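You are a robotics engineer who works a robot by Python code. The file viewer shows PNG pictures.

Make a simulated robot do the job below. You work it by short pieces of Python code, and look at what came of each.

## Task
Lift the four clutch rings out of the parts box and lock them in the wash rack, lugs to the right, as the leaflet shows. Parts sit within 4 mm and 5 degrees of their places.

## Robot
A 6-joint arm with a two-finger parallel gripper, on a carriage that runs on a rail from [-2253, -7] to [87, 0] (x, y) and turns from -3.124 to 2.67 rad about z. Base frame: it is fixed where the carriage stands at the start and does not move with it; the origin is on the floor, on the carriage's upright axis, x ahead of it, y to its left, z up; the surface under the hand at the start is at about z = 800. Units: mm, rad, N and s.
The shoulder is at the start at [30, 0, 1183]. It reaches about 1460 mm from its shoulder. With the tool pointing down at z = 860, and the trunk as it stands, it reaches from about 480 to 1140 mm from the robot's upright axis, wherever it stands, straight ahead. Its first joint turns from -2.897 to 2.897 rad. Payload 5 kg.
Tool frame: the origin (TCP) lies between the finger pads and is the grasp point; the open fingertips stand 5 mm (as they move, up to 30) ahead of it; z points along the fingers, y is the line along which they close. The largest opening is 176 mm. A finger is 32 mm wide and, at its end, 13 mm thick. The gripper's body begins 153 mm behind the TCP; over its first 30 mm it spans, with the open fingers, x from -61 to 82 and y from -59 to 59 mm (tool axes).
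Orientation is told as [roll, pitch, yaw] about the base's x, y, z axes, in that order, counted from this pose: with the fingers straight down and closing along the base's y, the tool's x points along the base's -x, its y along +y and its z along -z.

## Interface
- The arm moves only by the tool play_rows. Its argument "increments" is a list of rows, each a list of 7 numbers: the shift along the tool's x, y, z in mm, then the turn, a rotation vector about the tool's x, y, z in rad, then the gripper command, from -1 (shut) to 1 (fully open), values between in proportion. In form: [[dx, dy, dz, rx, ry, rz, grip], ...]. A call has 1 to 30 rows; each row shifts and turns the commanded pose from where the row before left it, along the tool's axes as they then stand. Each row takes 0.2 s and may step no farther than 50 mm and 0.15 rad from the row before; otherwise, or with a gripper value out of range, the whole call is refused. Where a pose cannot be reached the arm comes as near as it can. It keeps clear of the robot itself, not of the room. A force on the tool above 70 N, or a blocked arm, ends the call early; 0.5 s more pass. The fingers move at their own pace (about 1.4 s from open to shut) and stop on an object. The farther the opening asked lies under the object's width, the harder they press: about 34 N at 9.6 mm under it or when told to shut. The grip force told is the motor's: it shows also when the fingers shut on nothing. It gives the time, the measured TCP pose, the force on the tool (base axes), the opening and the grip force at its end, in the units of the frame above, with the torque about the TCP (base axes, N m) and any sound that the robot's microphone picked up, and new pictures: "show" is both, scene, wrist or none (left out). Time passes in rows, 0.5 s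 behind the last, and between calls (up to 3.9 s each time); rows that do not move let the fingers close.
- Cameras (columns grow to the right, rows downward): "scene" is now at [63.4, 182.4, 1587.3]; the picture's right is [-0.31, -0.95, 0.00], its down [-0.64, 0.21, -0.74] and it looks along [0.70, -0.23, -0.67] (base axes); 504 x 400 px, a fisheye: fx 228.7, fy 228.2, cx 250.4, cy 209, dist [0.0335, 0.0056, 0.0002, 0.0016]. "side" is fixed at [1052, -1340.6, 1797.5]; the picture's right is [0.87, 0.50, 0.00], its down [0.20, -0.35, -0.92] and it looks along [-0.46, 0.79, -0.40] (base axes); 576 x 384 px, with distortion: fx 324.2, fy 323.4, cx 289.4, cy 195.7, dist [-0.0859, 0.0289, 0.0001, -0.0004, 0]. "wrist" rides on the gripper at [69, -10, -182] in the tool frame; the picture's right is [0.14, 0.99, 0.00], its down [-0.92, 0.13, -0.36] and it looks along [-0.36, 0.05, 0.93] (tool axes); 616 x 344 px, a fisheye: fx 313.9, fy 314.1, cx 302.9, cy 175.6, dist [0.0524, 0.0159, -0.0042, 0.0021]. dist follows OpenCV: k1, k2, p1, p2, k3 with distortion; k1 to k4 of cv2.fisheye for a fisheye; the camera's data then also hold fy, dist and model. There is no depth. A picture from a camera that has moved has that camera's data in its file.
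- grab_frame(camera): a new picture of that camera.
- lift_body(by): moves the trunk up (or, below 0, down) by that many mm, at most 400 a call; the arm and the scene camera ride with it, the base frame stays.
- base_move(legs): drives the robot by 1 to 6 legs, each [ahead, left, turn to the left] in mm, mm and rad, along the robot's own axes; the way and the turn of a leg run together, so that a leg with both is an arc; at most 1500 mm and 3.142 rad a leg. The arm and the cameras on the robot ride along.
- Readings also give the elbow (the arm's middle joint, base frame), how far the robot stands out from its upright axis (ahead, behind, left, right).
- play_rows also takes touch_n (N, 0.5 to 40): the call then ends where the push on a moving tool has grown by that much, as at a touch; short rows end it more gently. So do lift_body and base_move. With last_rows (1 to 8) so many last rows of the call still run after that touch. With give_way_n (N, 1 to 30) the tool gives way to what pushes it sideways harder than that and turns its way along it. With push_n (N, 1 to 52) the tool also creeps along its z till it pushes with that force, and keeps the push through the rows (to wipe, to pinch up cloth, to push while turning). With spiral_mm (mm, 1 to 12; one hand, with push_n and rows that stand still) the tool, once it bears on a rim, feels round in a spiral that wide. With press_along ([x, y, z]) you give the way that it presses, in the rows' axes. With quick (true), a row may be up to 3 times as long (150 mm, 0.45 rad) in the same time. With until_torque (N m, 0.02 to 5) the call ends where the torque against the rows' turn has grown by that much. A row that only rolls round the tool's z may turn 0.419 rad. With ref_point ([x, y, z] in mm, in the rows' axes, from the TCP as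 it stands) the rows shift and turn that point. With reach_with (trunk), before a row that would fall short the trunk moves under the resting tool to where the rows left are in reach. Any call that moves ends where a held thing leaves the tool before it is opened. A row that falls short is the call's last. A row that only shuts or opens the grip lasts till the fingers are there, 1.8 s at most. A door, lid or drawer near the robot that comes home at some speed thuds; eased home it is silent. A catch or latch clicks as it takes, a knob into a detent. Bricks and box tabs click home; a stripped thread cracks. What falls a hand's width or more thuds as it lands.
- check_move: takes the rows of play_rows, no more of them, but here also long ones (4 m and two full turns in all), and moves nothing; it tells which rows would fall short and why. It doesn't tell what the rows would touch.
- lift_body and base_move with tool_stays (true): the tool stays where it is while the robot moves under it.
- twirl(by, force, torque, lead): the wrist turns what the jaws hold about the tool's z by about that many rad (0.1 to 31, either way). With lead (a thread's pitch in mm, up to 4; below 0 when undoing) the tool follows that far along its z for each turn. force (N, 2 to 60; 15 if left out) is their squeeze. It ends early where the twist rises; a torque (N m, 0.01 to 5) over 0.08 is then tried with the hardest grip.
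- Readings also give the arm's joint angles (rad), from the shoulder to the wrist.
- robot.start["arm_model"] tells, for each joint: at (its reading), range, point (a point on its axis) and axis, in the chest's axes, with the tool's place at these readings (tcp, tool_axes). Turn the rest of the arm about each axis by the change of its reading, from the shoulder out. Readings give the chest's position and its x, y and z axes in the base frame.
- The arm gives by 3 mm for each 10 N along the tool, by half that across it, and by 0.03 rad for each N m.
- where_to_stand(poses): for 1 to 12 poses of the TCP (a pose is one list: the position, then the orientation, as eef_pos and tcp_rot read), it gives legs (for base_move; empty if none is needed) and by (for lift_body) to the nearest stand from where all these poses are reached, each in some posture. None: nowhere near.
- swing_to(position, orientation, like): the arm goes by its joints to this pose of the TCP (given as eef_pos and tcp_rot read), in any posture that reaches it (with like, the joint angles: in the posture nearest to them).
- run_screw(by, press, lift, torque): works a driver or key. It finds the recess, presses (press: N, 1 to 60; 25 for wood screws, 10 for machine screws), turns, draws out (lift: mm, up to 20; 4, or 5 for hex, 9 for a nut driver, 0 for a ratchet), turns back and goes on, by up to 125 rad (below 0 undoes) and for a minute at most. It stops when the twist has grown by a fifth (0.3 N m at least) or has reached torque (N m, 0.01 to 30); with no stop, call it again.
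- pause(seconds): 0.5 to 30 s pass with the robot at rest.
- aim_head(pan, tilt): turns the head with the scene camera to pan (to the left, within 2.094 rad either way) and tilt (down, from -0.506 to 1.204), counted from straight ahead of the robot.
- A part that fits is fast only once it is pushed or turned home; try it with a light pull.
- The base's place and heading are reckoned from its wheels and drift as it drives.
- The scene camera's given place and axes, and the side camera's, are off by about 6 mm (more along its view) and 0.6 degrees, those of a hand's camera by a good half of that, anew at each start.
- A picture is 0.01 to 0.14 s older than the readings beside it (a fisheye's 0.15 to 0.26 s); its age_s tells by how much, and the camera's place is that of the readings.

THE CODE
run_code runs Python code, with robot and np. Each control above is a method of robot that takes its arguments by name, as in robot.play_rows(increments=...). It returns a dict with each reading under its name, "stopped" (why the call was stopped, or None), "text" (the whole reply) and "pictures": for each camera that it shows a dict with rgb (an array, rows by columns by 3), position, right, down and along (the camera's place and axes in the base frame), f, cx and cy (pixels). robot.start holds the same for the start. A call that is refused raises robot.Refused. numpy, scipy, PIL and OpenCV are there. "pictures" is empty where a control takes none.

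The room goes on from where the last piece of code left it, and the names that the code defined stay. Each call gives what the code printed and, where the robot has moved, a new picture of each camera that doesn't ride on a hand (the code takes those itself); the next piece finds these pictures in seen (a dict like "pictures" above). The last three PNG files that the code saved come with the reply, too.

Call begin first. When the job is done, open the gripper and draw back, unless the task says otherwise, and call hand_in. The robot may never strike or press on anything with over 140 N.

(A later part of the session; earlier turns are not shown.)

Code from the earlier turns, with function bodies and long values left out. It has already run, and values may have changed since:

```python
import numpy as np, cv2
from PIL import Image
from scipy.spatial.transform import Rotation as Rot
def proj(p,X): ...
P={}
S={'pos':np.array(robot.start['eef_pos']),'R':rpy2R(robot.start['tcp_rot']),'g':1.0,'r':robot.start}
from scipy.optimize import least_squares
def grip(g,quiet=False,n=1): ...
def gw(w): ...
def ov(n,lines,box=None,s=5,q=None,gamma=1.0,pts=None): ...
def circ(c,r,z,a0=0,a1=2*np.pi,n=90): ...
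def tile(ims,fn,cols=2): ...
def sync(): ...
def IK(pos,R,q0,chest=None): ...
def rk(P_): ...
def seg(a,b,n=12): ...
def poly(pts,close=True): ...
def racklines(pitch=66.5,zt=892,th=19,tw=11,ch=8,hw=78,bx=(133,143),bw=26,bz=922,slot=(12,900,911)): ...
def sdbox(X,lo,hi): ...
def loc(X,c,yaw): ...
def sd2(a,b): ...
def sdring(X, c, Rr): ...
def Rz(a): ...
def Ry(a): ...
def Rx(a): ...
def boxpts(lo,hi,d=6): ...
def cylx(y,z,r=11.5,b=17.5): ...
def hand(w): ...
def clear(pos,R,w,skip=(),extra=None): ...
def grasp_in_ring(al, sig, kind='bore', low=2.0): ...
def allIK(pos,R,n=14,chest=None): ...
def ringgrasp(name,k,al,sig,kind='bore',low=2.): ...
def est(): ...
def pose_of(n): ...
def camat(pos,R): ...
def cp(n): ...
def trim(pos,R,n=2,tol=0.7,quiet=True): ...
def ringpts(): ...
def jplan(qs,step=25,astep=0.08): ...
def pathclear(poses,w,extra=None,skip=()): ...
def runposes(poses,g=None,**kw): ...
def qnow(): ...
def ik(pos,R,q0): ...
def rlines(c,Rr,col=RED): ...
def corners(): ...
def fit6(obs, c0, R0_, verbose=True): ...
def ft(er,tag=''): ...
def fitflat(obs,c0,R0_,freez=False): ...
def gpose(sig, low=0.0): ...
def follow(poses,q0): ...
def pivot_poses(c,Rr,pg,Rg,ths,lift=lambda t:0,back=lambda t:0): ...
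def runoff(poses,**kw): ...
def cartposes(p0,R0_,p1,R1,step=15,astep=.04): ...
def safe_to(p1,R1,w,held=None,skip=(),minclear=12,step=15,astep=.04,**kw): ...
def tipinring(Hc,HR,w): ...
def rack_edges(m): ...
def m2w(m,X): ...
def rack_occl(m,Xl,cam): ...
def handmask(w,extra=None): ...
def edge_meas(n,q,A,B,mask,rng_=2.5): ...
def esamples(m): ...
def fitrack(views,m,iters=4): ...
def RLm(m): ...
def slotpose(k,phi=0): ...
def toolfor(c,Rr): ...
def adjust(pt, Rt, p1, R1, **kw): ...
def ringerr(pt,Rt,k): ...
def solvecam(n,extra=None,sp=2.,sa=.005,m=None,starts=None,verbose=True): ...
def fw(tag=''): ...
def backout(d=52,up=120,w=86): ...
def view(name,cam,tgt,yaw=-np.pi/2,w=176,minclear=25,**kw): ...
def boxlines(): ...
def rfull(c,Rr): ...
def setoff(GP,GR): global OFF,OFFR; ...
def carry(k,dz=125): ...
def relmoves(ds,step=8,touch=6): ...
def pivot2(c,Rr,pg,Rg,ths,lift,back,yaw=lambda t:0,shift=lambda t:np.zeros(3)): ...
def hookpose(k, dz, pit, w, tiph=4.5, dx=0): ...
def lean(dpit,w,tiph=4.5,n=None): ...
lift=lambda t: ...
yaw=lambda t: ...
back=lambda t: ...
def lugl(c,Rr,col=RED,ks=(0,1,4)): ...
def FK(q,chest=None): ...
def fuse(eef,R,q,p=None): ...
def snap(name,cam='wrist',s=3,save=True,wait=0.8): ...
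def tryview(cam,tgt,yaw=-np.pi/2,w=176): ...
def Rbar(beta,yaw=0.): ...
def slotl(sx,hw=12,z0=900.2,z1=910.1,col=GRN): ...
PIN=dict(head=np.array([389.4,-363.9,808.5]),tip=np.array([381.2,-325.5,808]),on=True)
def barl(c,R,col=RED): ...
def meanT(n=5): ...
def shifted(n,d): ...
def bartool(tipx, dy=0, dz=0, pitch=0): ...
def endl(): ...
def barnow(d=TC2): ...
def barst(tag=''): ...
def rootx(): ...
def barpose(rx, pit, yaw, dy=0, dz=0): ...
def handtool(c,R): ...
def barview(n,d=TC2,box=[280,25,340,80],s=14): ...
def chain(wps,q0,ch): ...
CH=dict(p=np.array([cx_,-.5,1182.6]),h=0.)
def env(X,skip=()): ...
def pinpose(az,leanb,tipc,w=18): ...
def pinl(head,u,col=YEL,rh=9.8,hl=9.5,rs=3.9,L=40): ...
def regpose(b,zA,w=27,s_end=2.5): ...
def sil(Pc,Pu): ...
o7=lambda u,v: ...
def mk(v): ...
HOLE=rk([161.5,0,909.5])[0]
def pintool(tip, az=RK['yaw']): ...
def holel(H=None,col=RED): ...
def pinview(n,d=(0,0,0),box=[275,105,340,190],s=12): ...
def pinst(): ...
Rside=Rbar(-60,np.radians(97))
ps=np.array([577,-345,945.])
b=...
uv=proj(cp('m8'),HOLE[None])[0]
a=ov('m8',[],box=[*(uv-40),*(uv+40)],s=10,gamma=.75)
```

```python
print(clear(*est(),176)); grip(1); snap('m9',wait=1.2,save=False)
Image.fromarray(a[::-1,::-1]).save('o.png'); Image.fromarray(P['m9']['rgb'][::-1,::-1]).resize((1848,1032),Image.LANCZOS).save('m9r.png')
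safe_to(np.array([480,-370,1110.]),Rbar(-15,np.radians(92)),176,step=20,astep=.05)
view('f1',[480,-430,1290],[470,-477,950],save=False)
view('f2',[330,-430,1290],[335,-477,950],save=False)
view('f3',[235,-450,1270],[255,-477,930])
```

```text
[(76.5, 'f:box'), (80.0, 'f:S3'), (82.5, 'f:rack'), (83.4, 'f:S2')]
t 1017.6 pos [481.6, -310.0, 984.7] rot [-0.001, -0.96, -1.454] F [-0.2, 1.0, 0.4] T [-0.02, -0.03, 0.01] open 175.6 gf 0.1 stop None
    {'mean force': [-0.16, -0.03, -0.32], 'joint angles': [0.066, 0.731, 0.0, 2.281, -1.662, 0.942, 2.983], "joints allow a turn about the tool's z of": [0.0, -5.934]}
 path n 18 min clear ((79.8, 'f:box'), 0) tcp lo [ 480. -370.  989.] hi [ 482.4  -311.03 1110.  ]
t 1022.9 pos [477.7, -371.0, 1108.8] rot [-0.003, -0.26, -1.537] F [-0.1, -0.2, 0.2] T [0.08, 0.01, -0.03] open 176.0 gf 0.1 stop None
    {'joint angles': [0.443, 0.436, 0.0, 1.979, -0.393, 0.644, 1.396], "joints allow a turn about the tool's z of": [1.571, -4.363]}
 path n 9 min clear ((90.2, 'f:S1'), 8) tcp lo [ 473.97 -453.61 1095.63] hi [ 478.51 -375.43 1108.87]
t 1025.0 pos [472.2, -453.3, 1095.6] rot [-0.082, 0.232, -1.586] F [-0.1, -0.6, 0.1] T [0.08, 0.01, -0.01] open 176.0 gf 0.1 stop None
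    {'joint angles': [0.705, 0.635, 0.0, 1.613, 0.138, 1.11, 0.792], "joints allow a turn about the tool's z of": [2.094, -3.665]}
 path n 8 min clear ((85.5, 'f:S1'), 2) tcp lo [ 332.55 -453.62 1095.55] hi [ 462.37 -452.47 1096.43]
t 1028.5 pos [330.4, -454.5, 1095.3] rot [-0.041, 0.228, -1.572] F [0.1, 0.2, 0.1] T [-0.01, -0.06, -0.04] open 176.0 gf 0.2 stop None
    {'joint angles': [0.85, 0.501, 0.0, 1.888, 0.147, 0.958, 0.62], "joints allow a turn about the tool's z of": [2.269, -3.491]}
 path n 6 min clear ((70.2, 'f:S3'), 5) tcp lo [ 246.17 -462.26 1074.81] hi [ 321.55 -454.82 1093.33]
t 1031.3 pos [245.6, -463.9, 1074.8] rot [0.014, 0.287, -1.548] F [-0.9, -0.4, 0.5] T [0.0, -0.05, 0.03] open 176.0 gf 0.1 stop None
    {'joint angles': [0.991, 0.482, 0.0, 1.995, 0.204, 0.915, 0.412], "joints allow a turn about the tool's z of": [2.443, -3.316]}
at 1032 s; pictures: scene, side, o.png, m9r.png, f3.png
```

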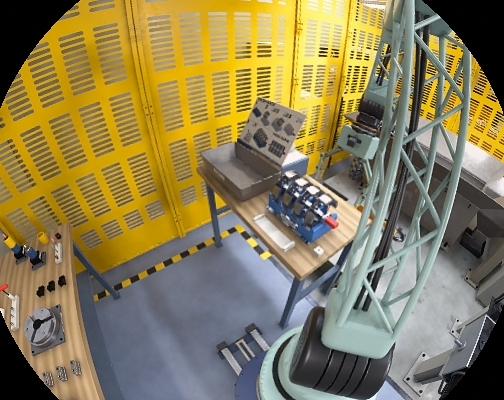

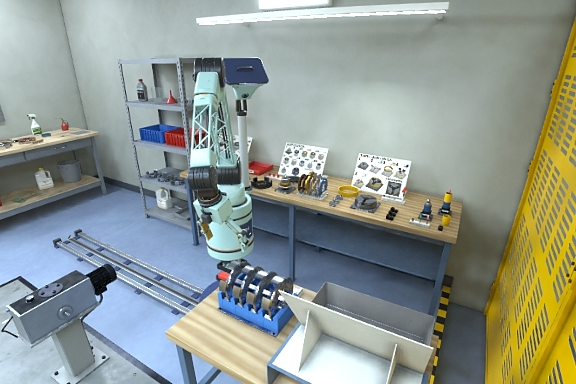

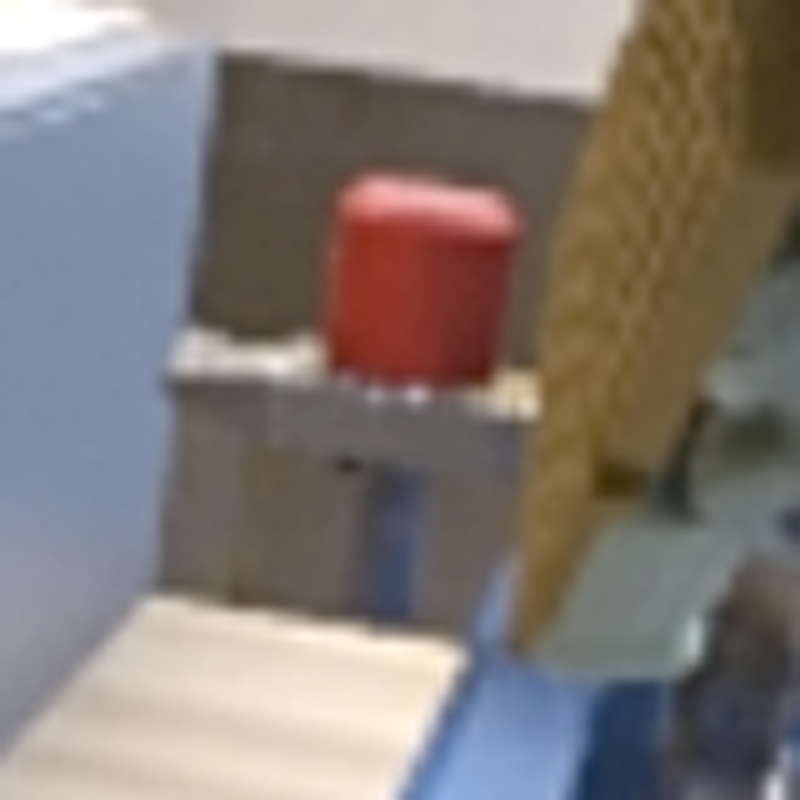

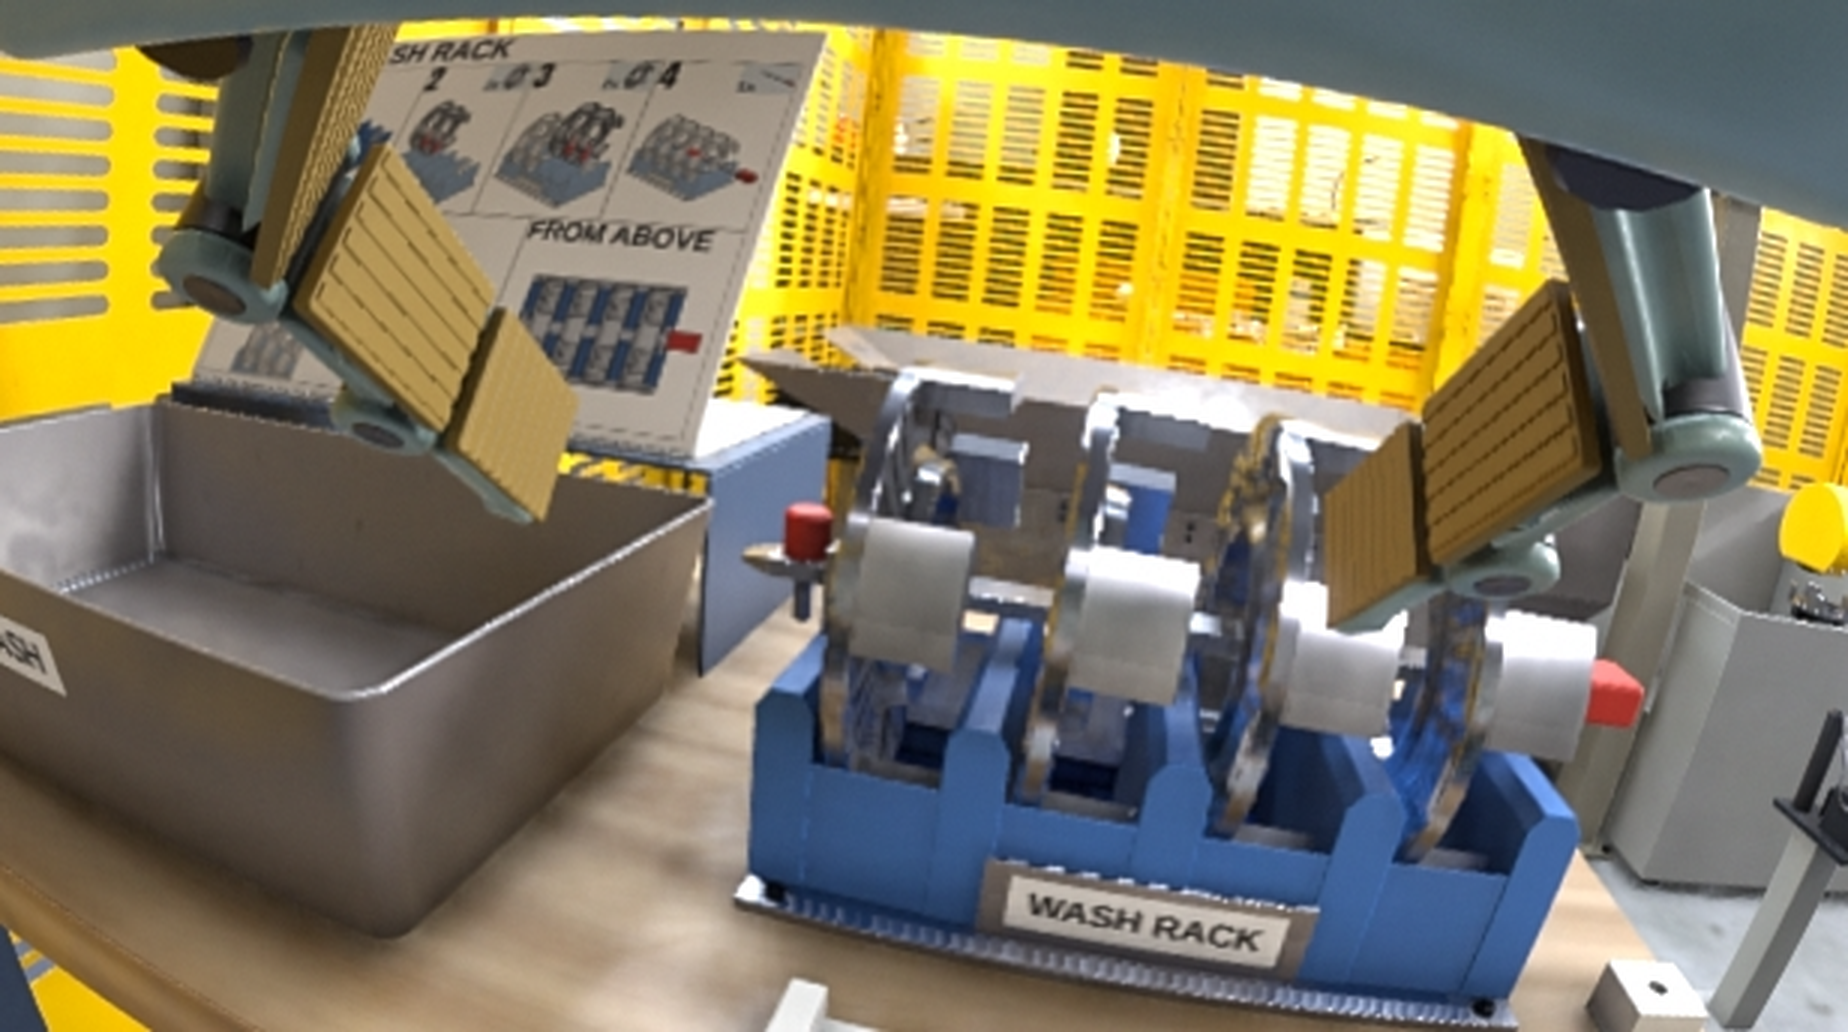

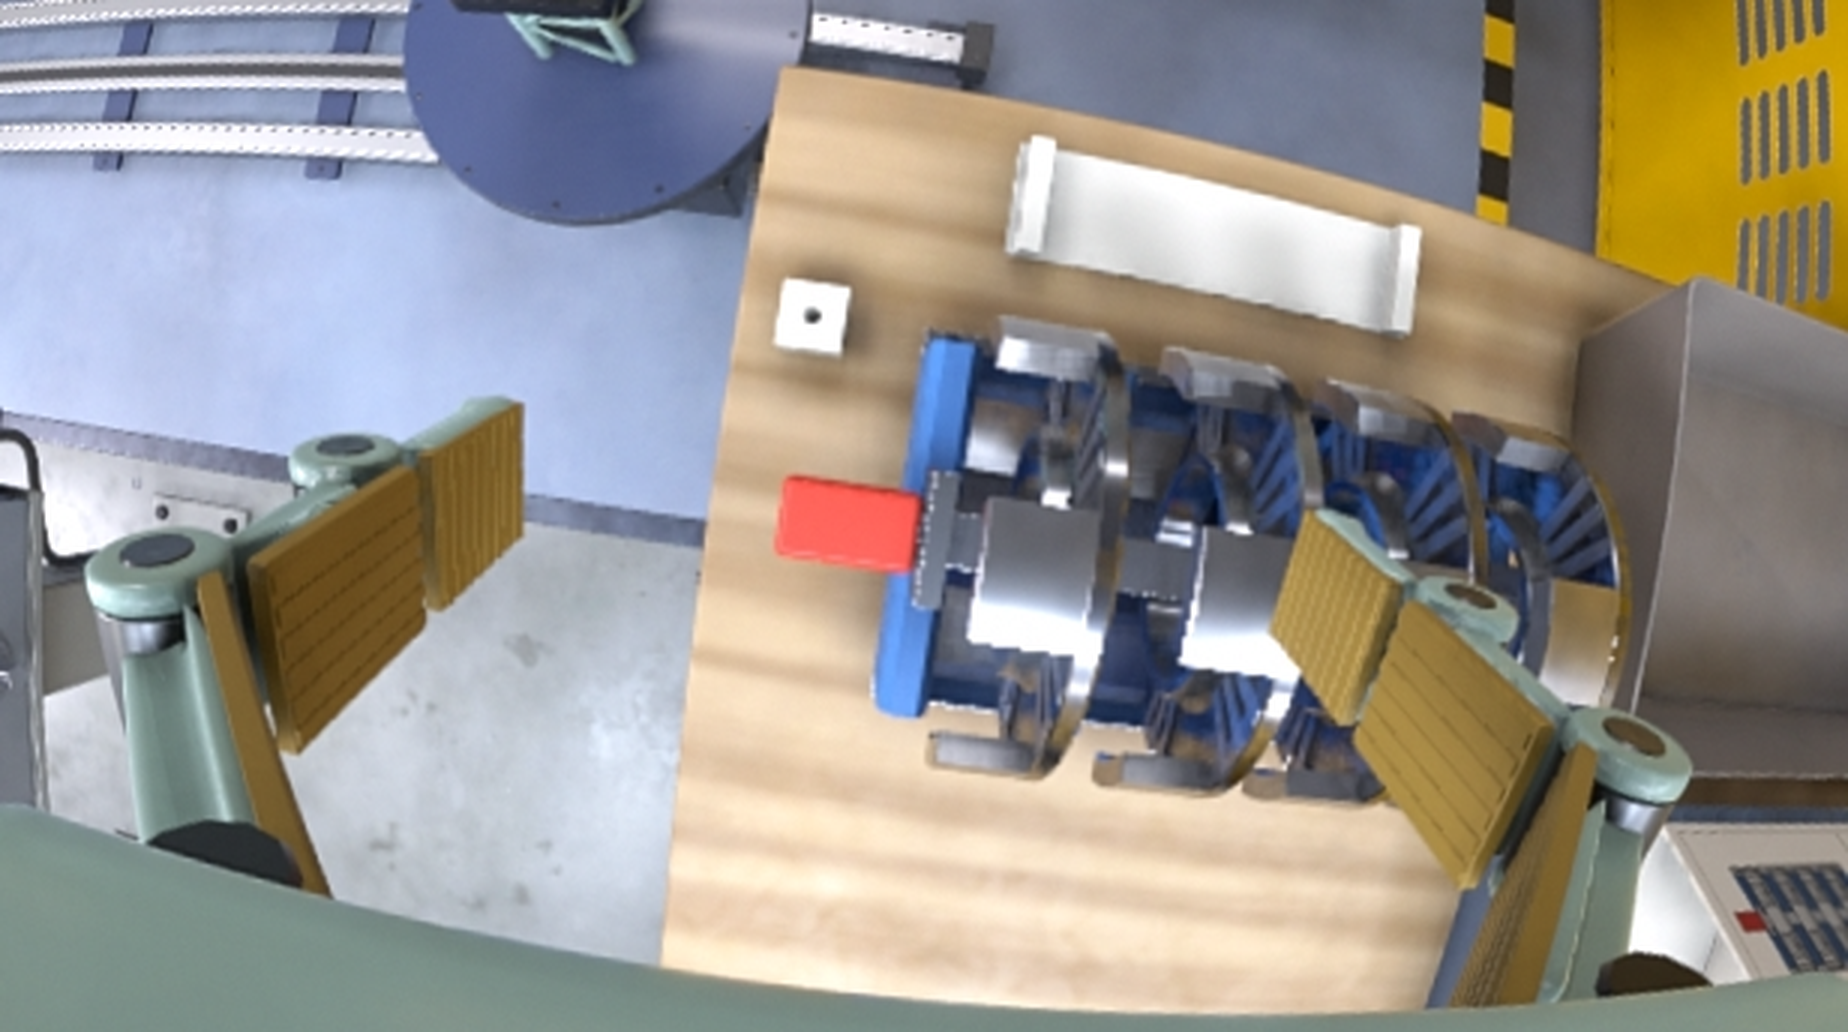

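```python
VS=['f1','f2','f3','x3','m9']
for n in VS:
    if n!='x3': P[n]['qs']=solvecam(n,sp=2.5)[0]
def lugedges(ks):
    A=[];B=[];N=[]
    for k in ks:
        a=k*2*np.pi/5
        for sgn in(-1,1):
            t=a+sgn*.253
            for h in np.arange(18,42,3.): A.append([88.3*np.cos(t),88.3*np.sin(t),h]); B.append([88.3*np.cos(t),88.3*np.sin(t),h+1]); N.append([np.cos(t),np.sin(t),0])
        for t in np.linspace(a-.2,a+.2,10): A.append([88.3*np.cos(t),88.3*np.sin(t),44]); B.append([88.3*np.cos(t+.01),88.3*np.sin(t+.01),44]); N.append([np.cos(t),np.sin(t),0])
    return np.array(A),np.array(B),np.array(N)
EA,EB,EN=lugedges((0,1,4)); RF={}
def rpose(k,v):
    c,Rr=slotpose(k); m=c+Rr[:,2]*22; R=Rot.from_rotvec(v[3:]).as_matrix()@Rr; return m+v[:3]-R[:,2]*22,R
for k in(1,2,3,4):
    best=None
    for dx0,l0 in((0,0),(-1.5,-.033),(-1,-.015),(1,.015)):
        v=np.array([dx0,0,0,0,l0,0.])
        for rr in(2.5,2,1.5):
            obs=[]
            for n in VS:
                q=P[n]['qs']; c,R=rpose(k,v); X=EA@R.T+c; d=q['position']-X; d/=np.linalg.norm(d,axis=1)[:,None]
                u,nn,ok=edge_meas(n,q,X,EB@R.T+c,handmask(P[n]['open'],None),rr); ok&=((EN@R.T)*d).sum(1)>.25; obs.append((q,u,nn,ok))
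            def res(v):
                c,R=rpose(k,v); X=EA@R.T+c
                return np.r_[v[:3]/5,v[3:]/.1,np.concatenate([((proj(q,X[ok])-u[ok])*nn[ok]).sum(1)/.6 for q,u,nn,ok in obs])]
            s=least_squares(res,v,loss='soft_l1',x_scale='jac'); v=s.x
        sc=np.exp(-.5*s.fun[6:]**2).sum()
        if best is None or sc>best[0]: best=(sc,v,len(s.fun)-6)
    RF[k]=best[1]; print('ring',k,'score %.0f of %d'%(best[0],best[2]),'offset mm',best[1][:3].round(1),'spin/lean/yaw deg',np.degrees(best[1][3:]).round(1))
LL=sum([lugl(*rpose(k,RF[k])) for k in(1,2,3,4)],[])
Image.fromarray(ov('f1',LL,s=6,q=P['f1']['qs'])).save('o.png'); Image.fromarray(ov('f2',LL,s=6,q=P['f2']['qs'])).save('o2.png'); Image.fromarray(ov('m9',LL,s=6,q=P['m9']['qs'])[::-1,::-1]).save('o3.png')
```

```text
f1 score 102 n 128 med 0.23 tool corr [-0.16  0.01  1.05] [-1.32 -1.55 -1.08]
f2 score 92 n 118 med 0.22 tool corr [ 0.87 -0.61 -0.58] [2.38 0.31 0.33]
f3 score 54 n 71 med 0.23 tool corr [ 0.19 -0.58 -0.32] [-1.35 -0.33  3.07]
m9 score 103 n 126 med 0.18 tool corr [-0.23  1.35 -0.17] [ 4.48  1.63 -2.35]
ring 1 score 101 of 136 offset mm [-1.6  1.4 -0.8] spin/lean/yaw deg [-1.1  0.2 -0.1]
ring 2 score 114 of 158 offset mm [-1.2  1.6 -1.8] spin/lean/yaw deg [ 1.1 -2.6  0.4]
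ring 3 score 106 of 147 offset mm [-2.6  1.2 -2.2] spin/lean/yaw deg [ 0.6 -1.5 -0.3]
ring 4 score 104 of 143 offset mm [-1.2  1.2 -1.5] spin/lean/yaw deg [ 1.3 -2.9  0.2]
at 1032 s; pictures: o.png, o2.png, o3.png
```

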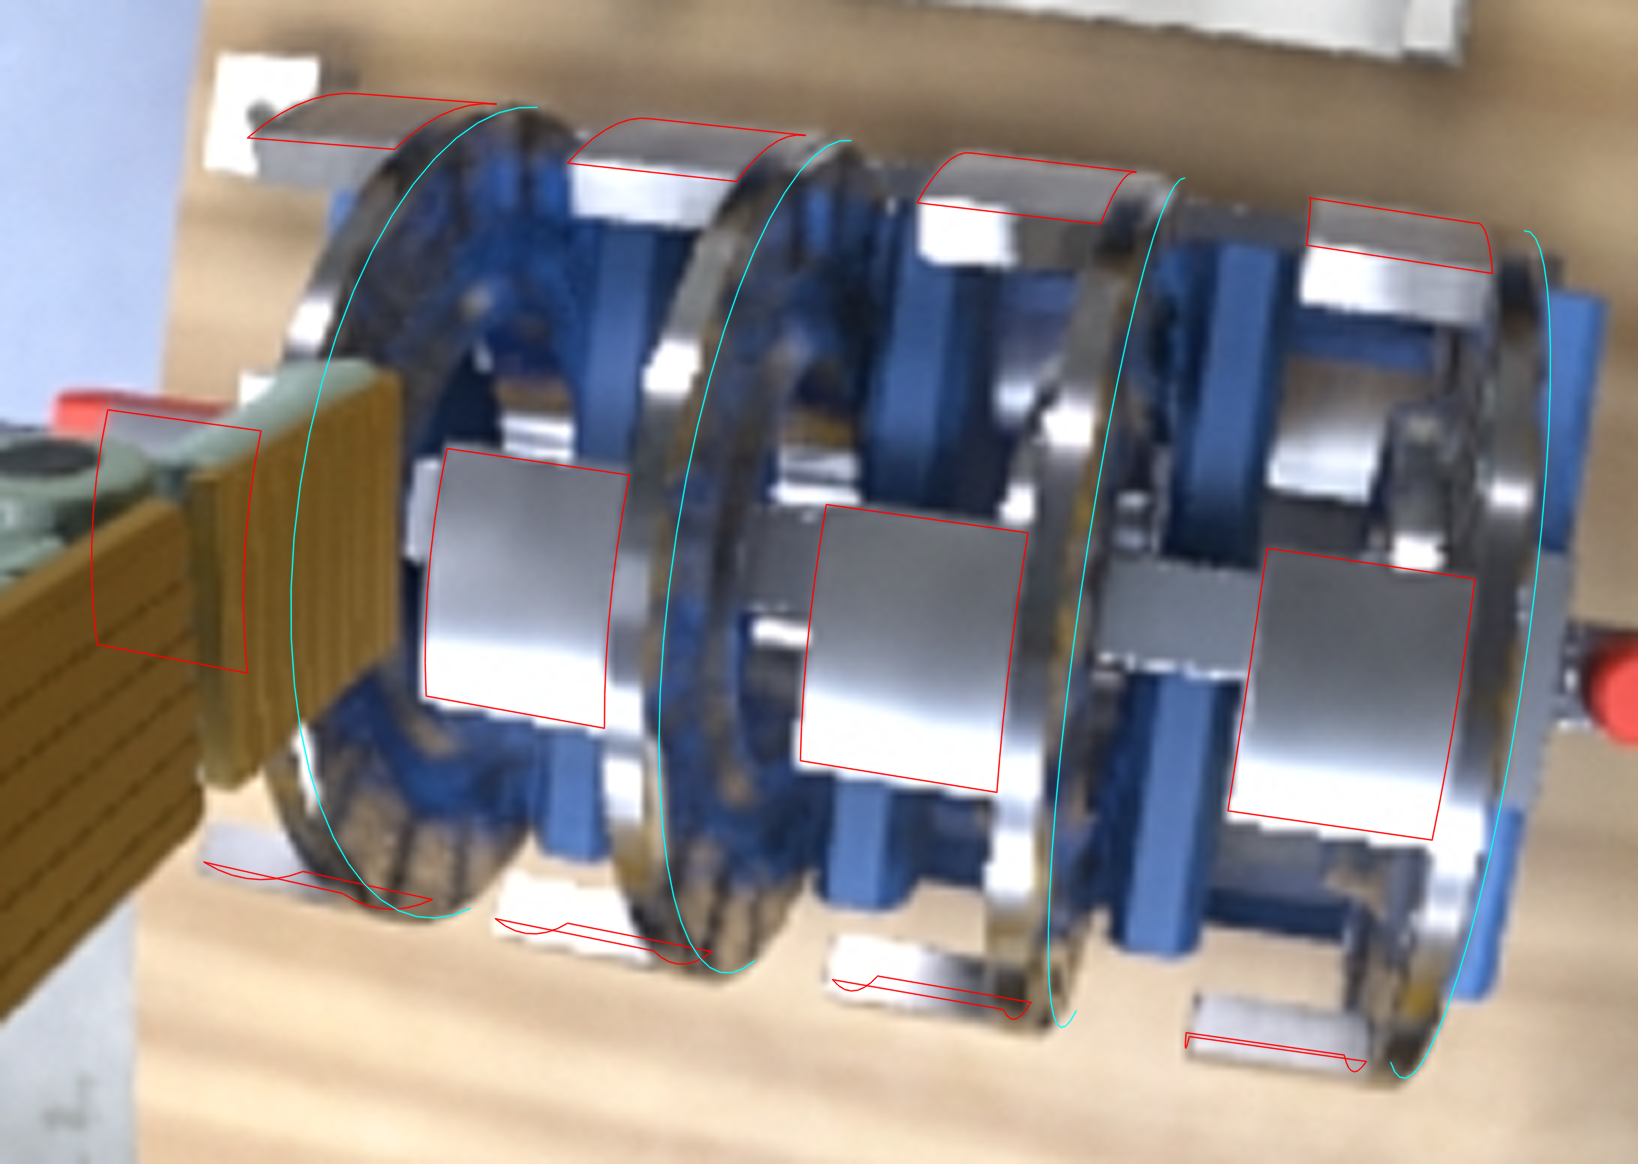

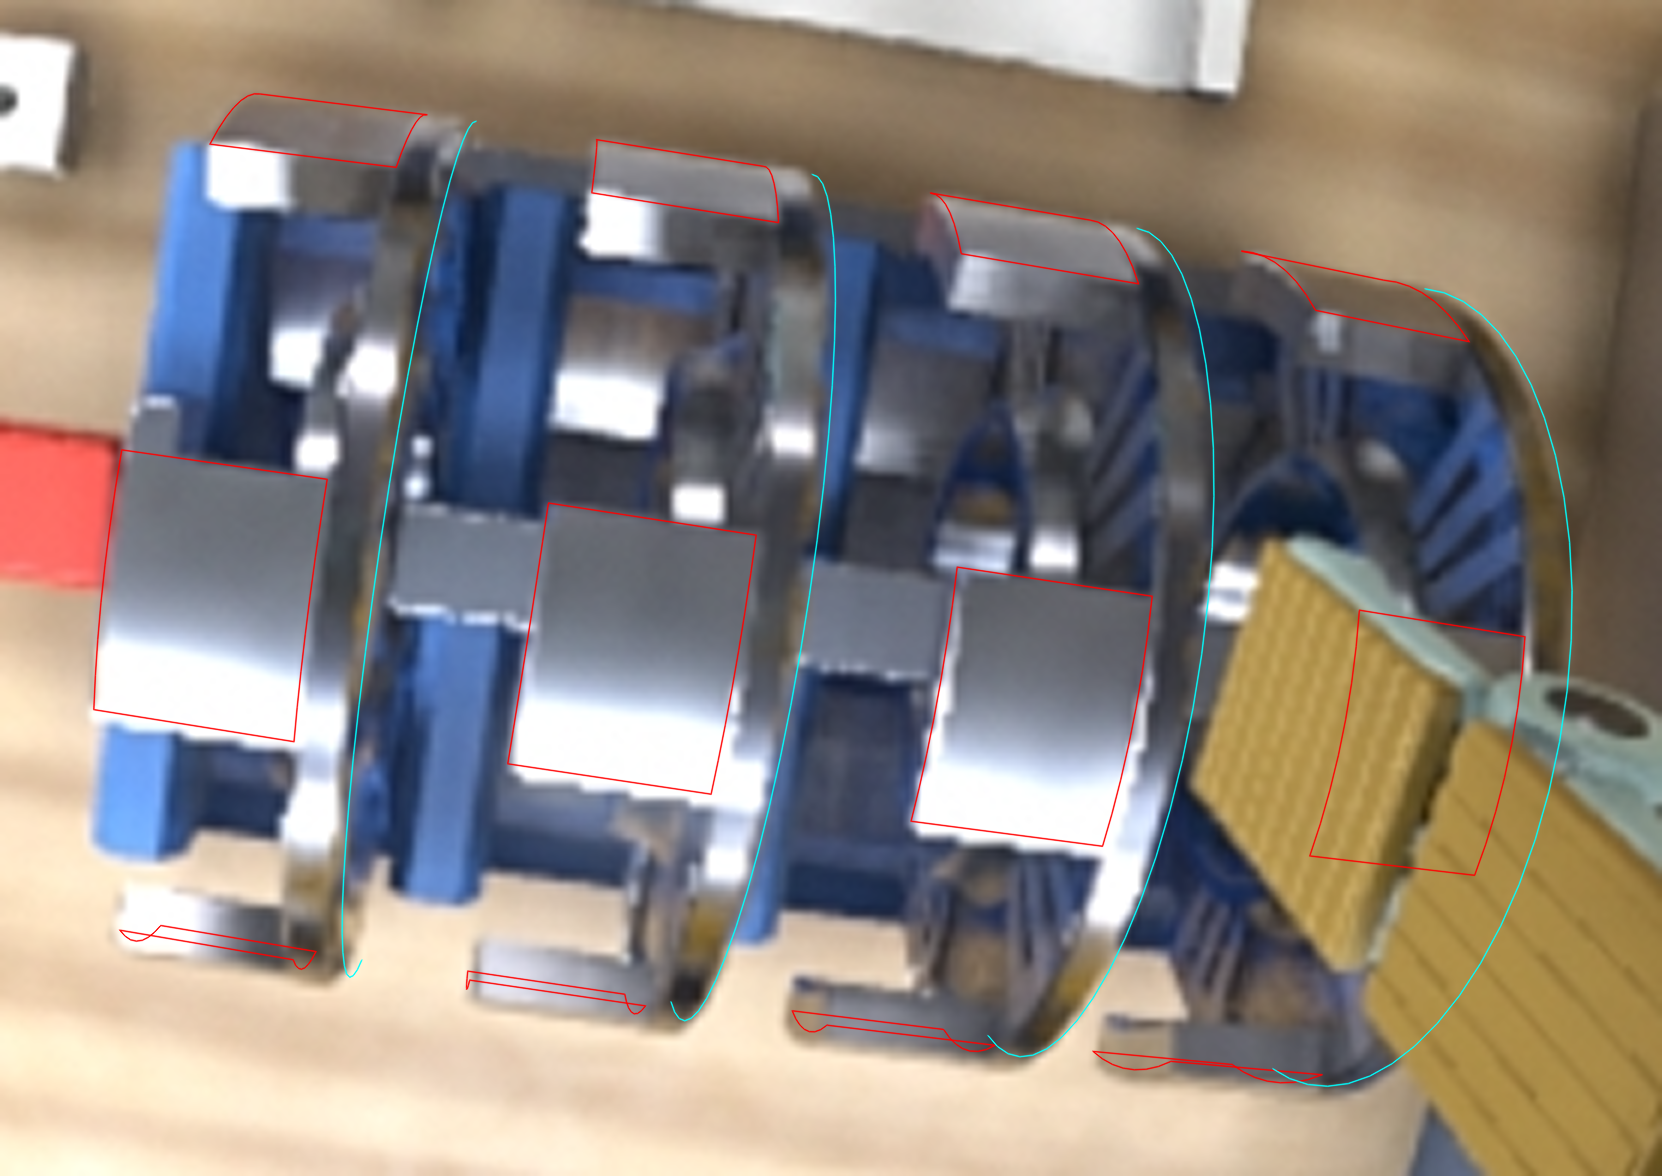

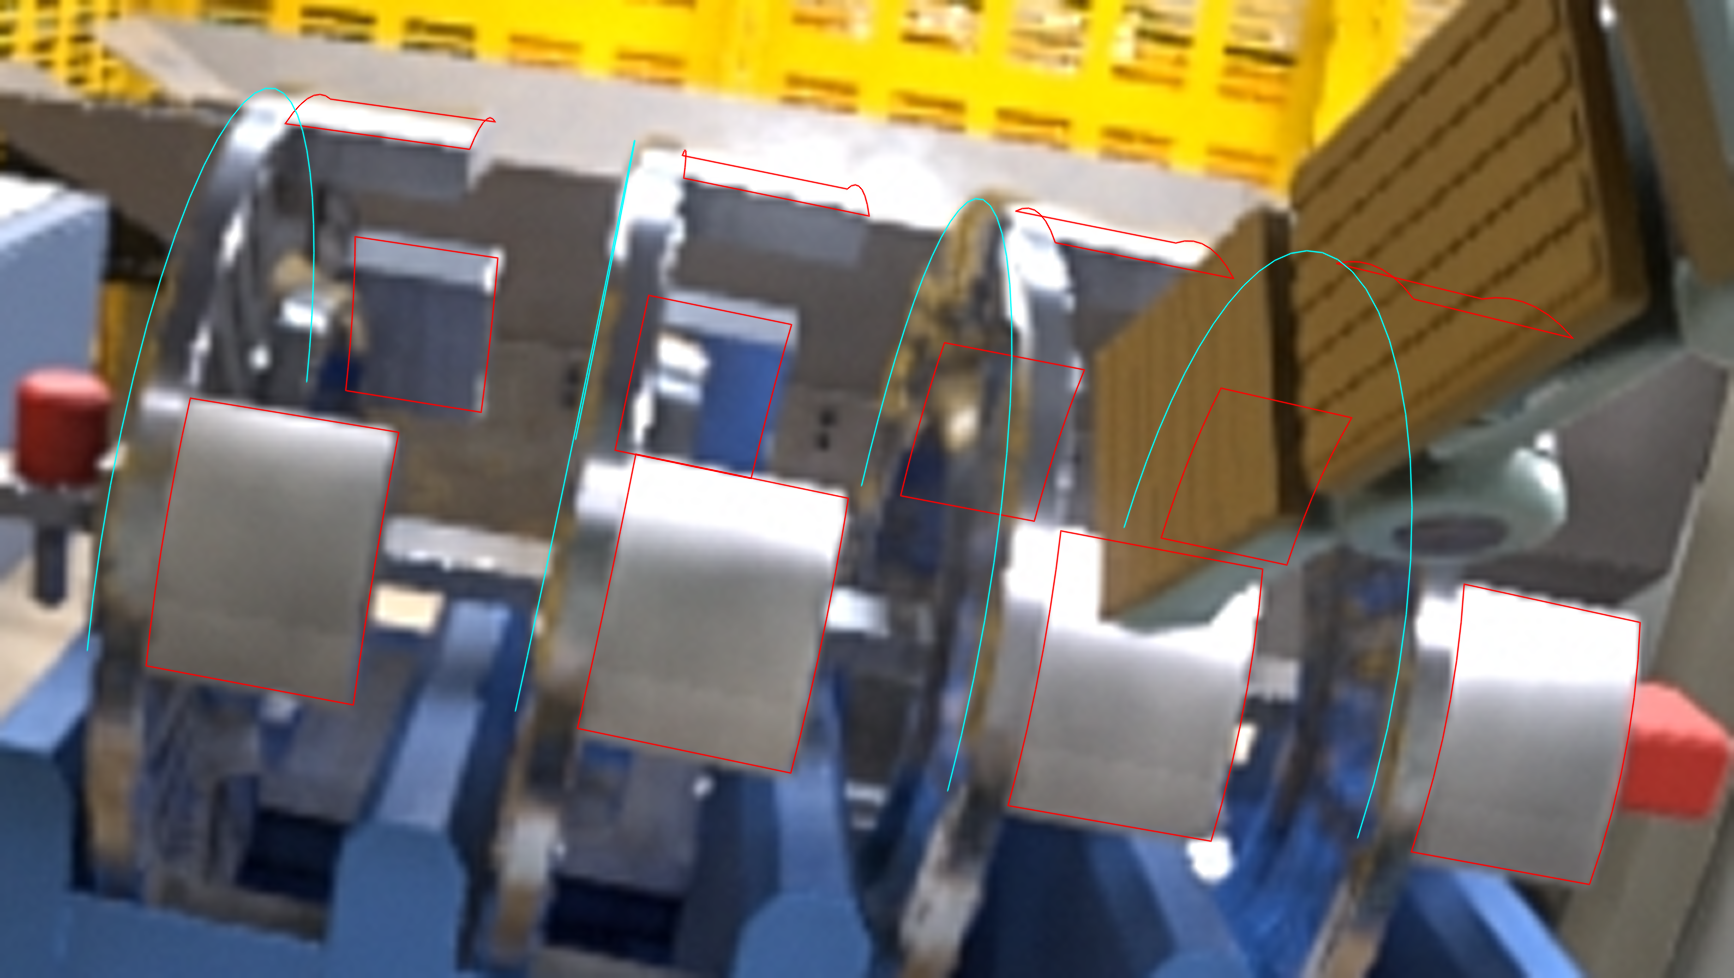

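```python
safe_to(np.array([330,-430,1180.]),est()[1],176,step=25)
view('f4',[520,-330,1430],[540,-450,900])
Image.fromarray(ov('f4',boxlines(),box=[150,0,616,300],s=3)).save('o.png'); print(clear(*est(),176)); fw()
```

```text
path n 9 min clear ((79.1, 'f:S3'), 0) tcp lo [ 252.65 -460.71 1083.46] hi [ 330. -430. 1180.]
t 1034.7 pos [328.5, -429.8, 1178.0] rot [0.008, 0.285, -1.551] F [0.5, 0.0, 0.7] T [0.01, 0.03, -0.03] open 176.0 gf 0.0 stop None
    {'joint angles': [0.859, 0.407, 0.0, 1.854, 0.208, 1.108, 0.576], "joints allow a turn about the tool's z of": [2.443, -3.491]}
 path n 10 min clear ((180.7, 'f:S2'), 0) tcp lo [ 342.09 -424.79 1182.24] hi [ 526.92 -370.07 1238.37]
t 1037.2 pos [524.9, -373.6, 1237.1] rot [-0.021, 0.148, -1.571] F [-0.5, 0.1, 0.1] T [0.08, -0.01, 0.01] open 176.0 gf 0.0 stop None
    {'joint angles': [0.572, 0.476, 0.0, 1.564, 0.119, 1.203, 0.948], "joints allow a turn about the tool's z of": [1.92, -3.84]}
[(248.6, 'f:S2'), (251.0, 'f:S3'), (252.9, 'f:S1'), (268.9, 'f:S4')]
 pos [ 525.78 -372.34 1238.12] F [0.21, 0.02, 0.02] T [0.01, 0.02, -0.01] open 176.0
at 1038 s; pictures: scene, side, f4.png, o.png
```

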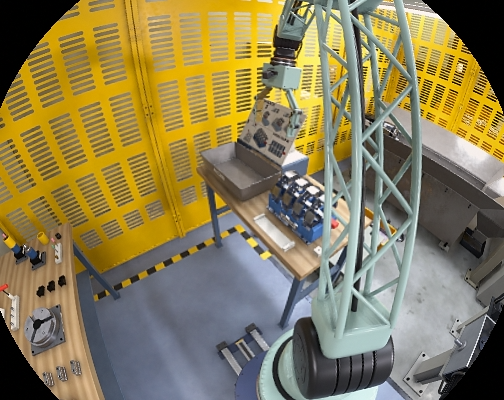

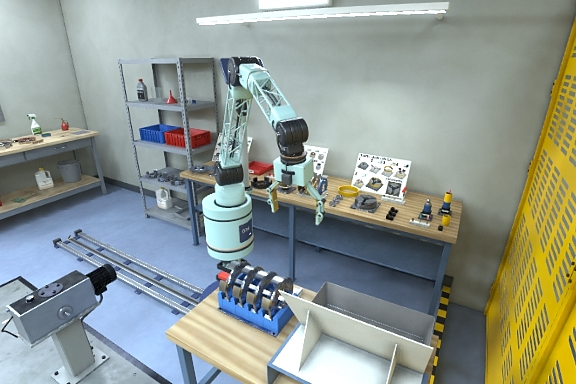

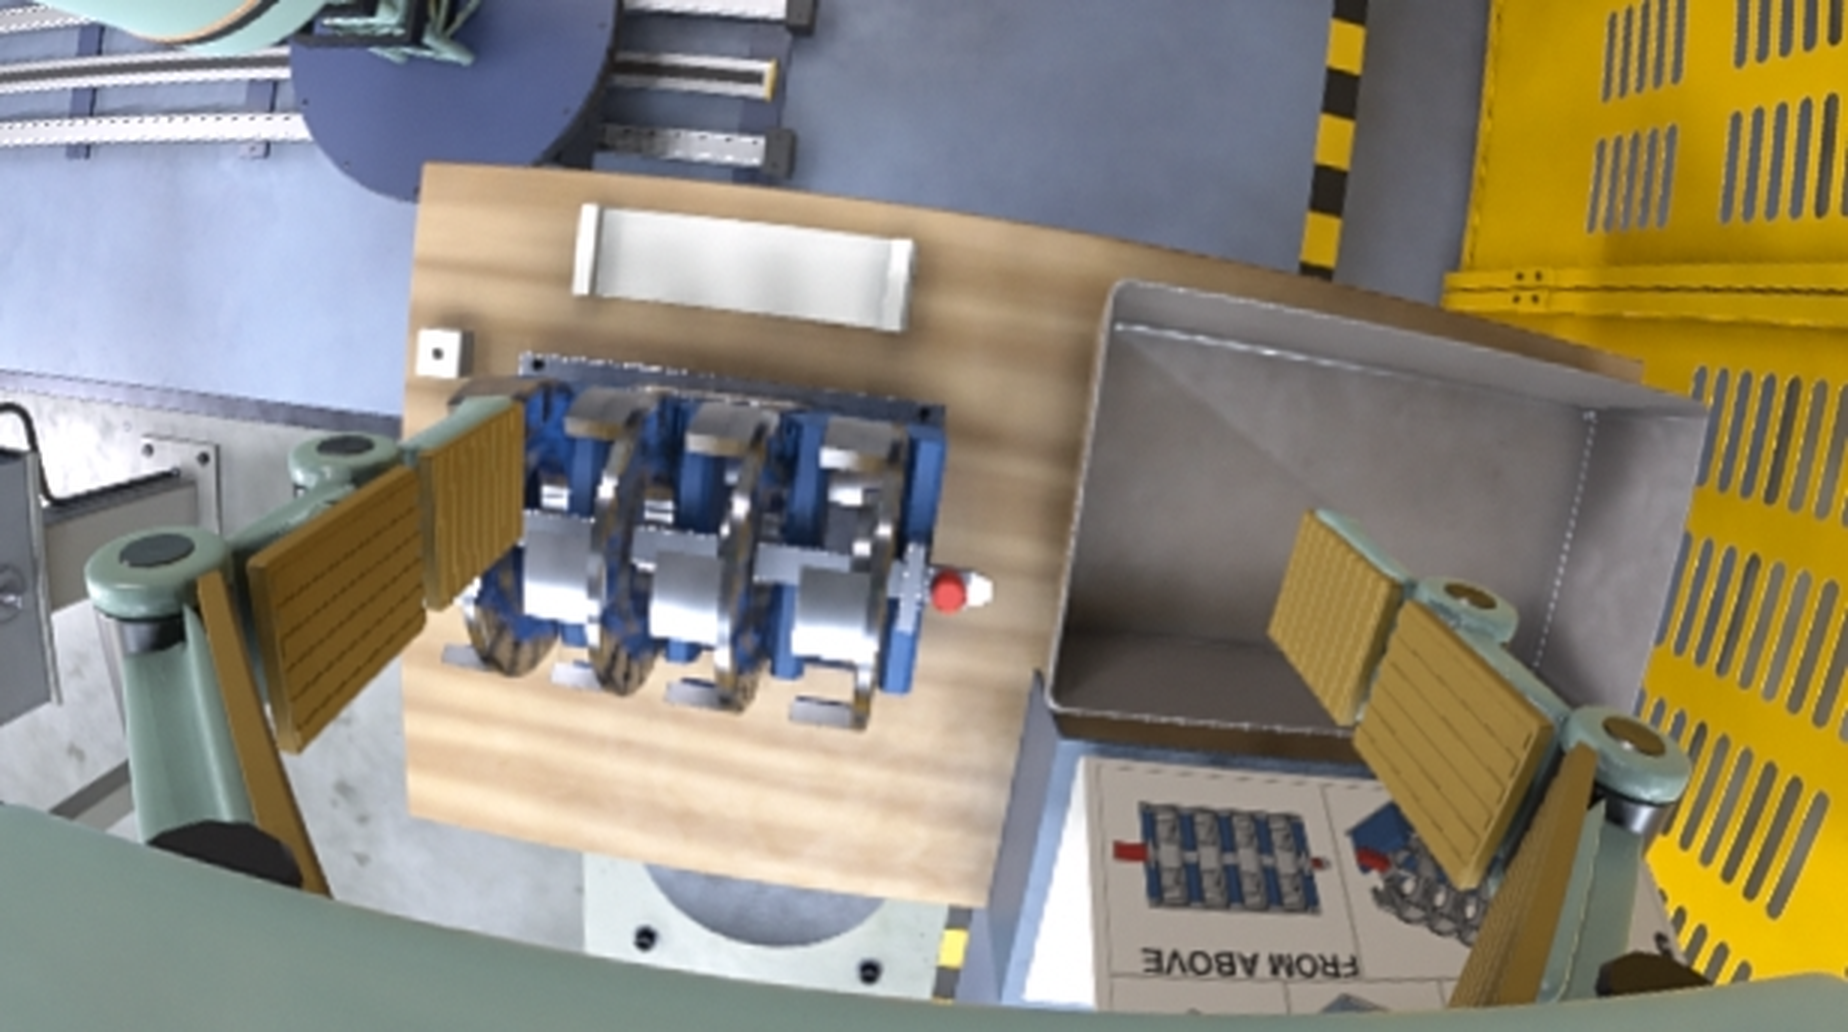

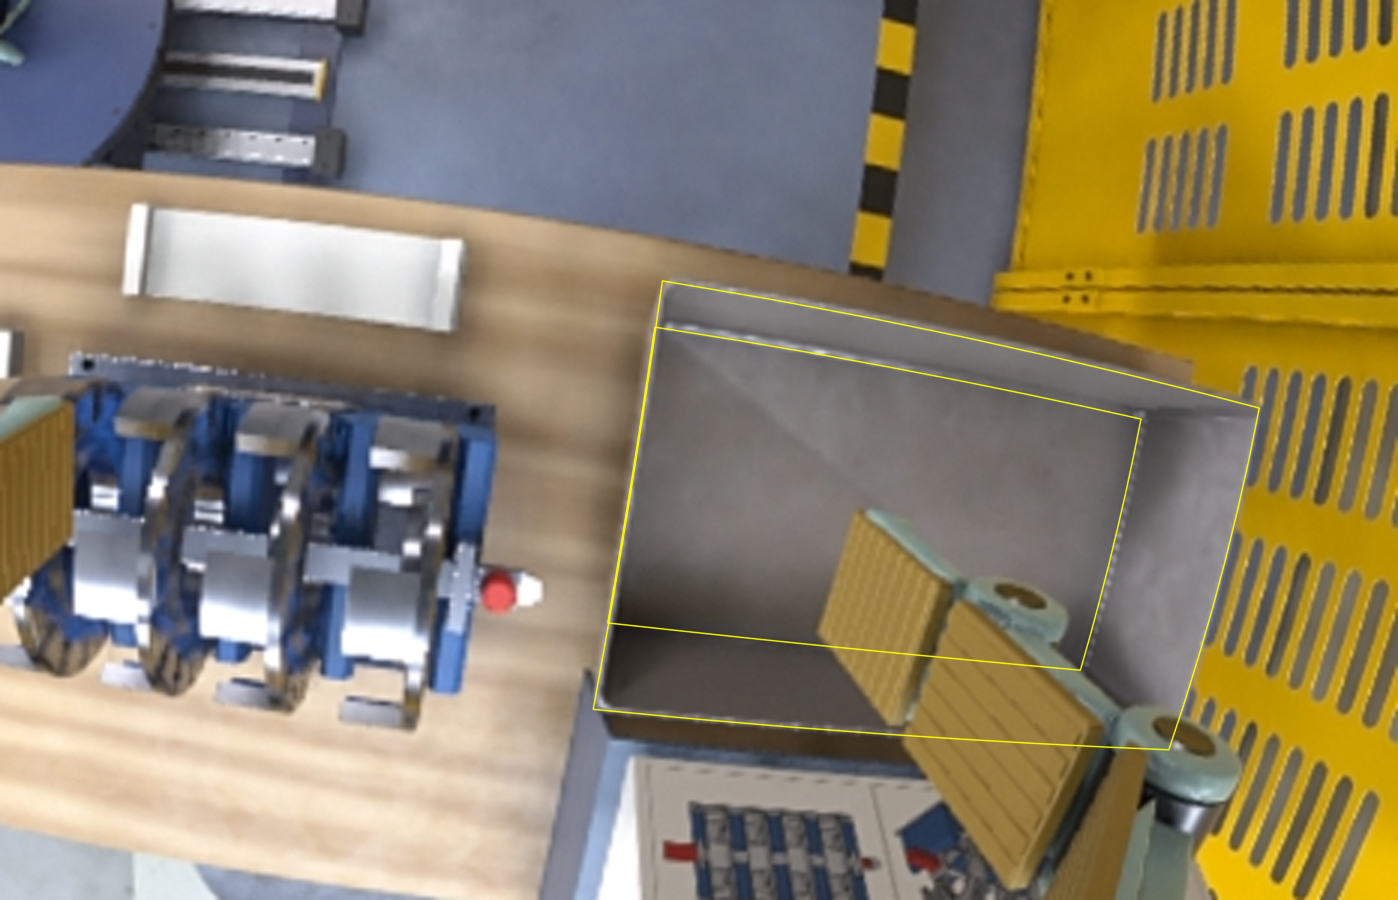

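Request:
hand_in()

```text
Handed in.
```

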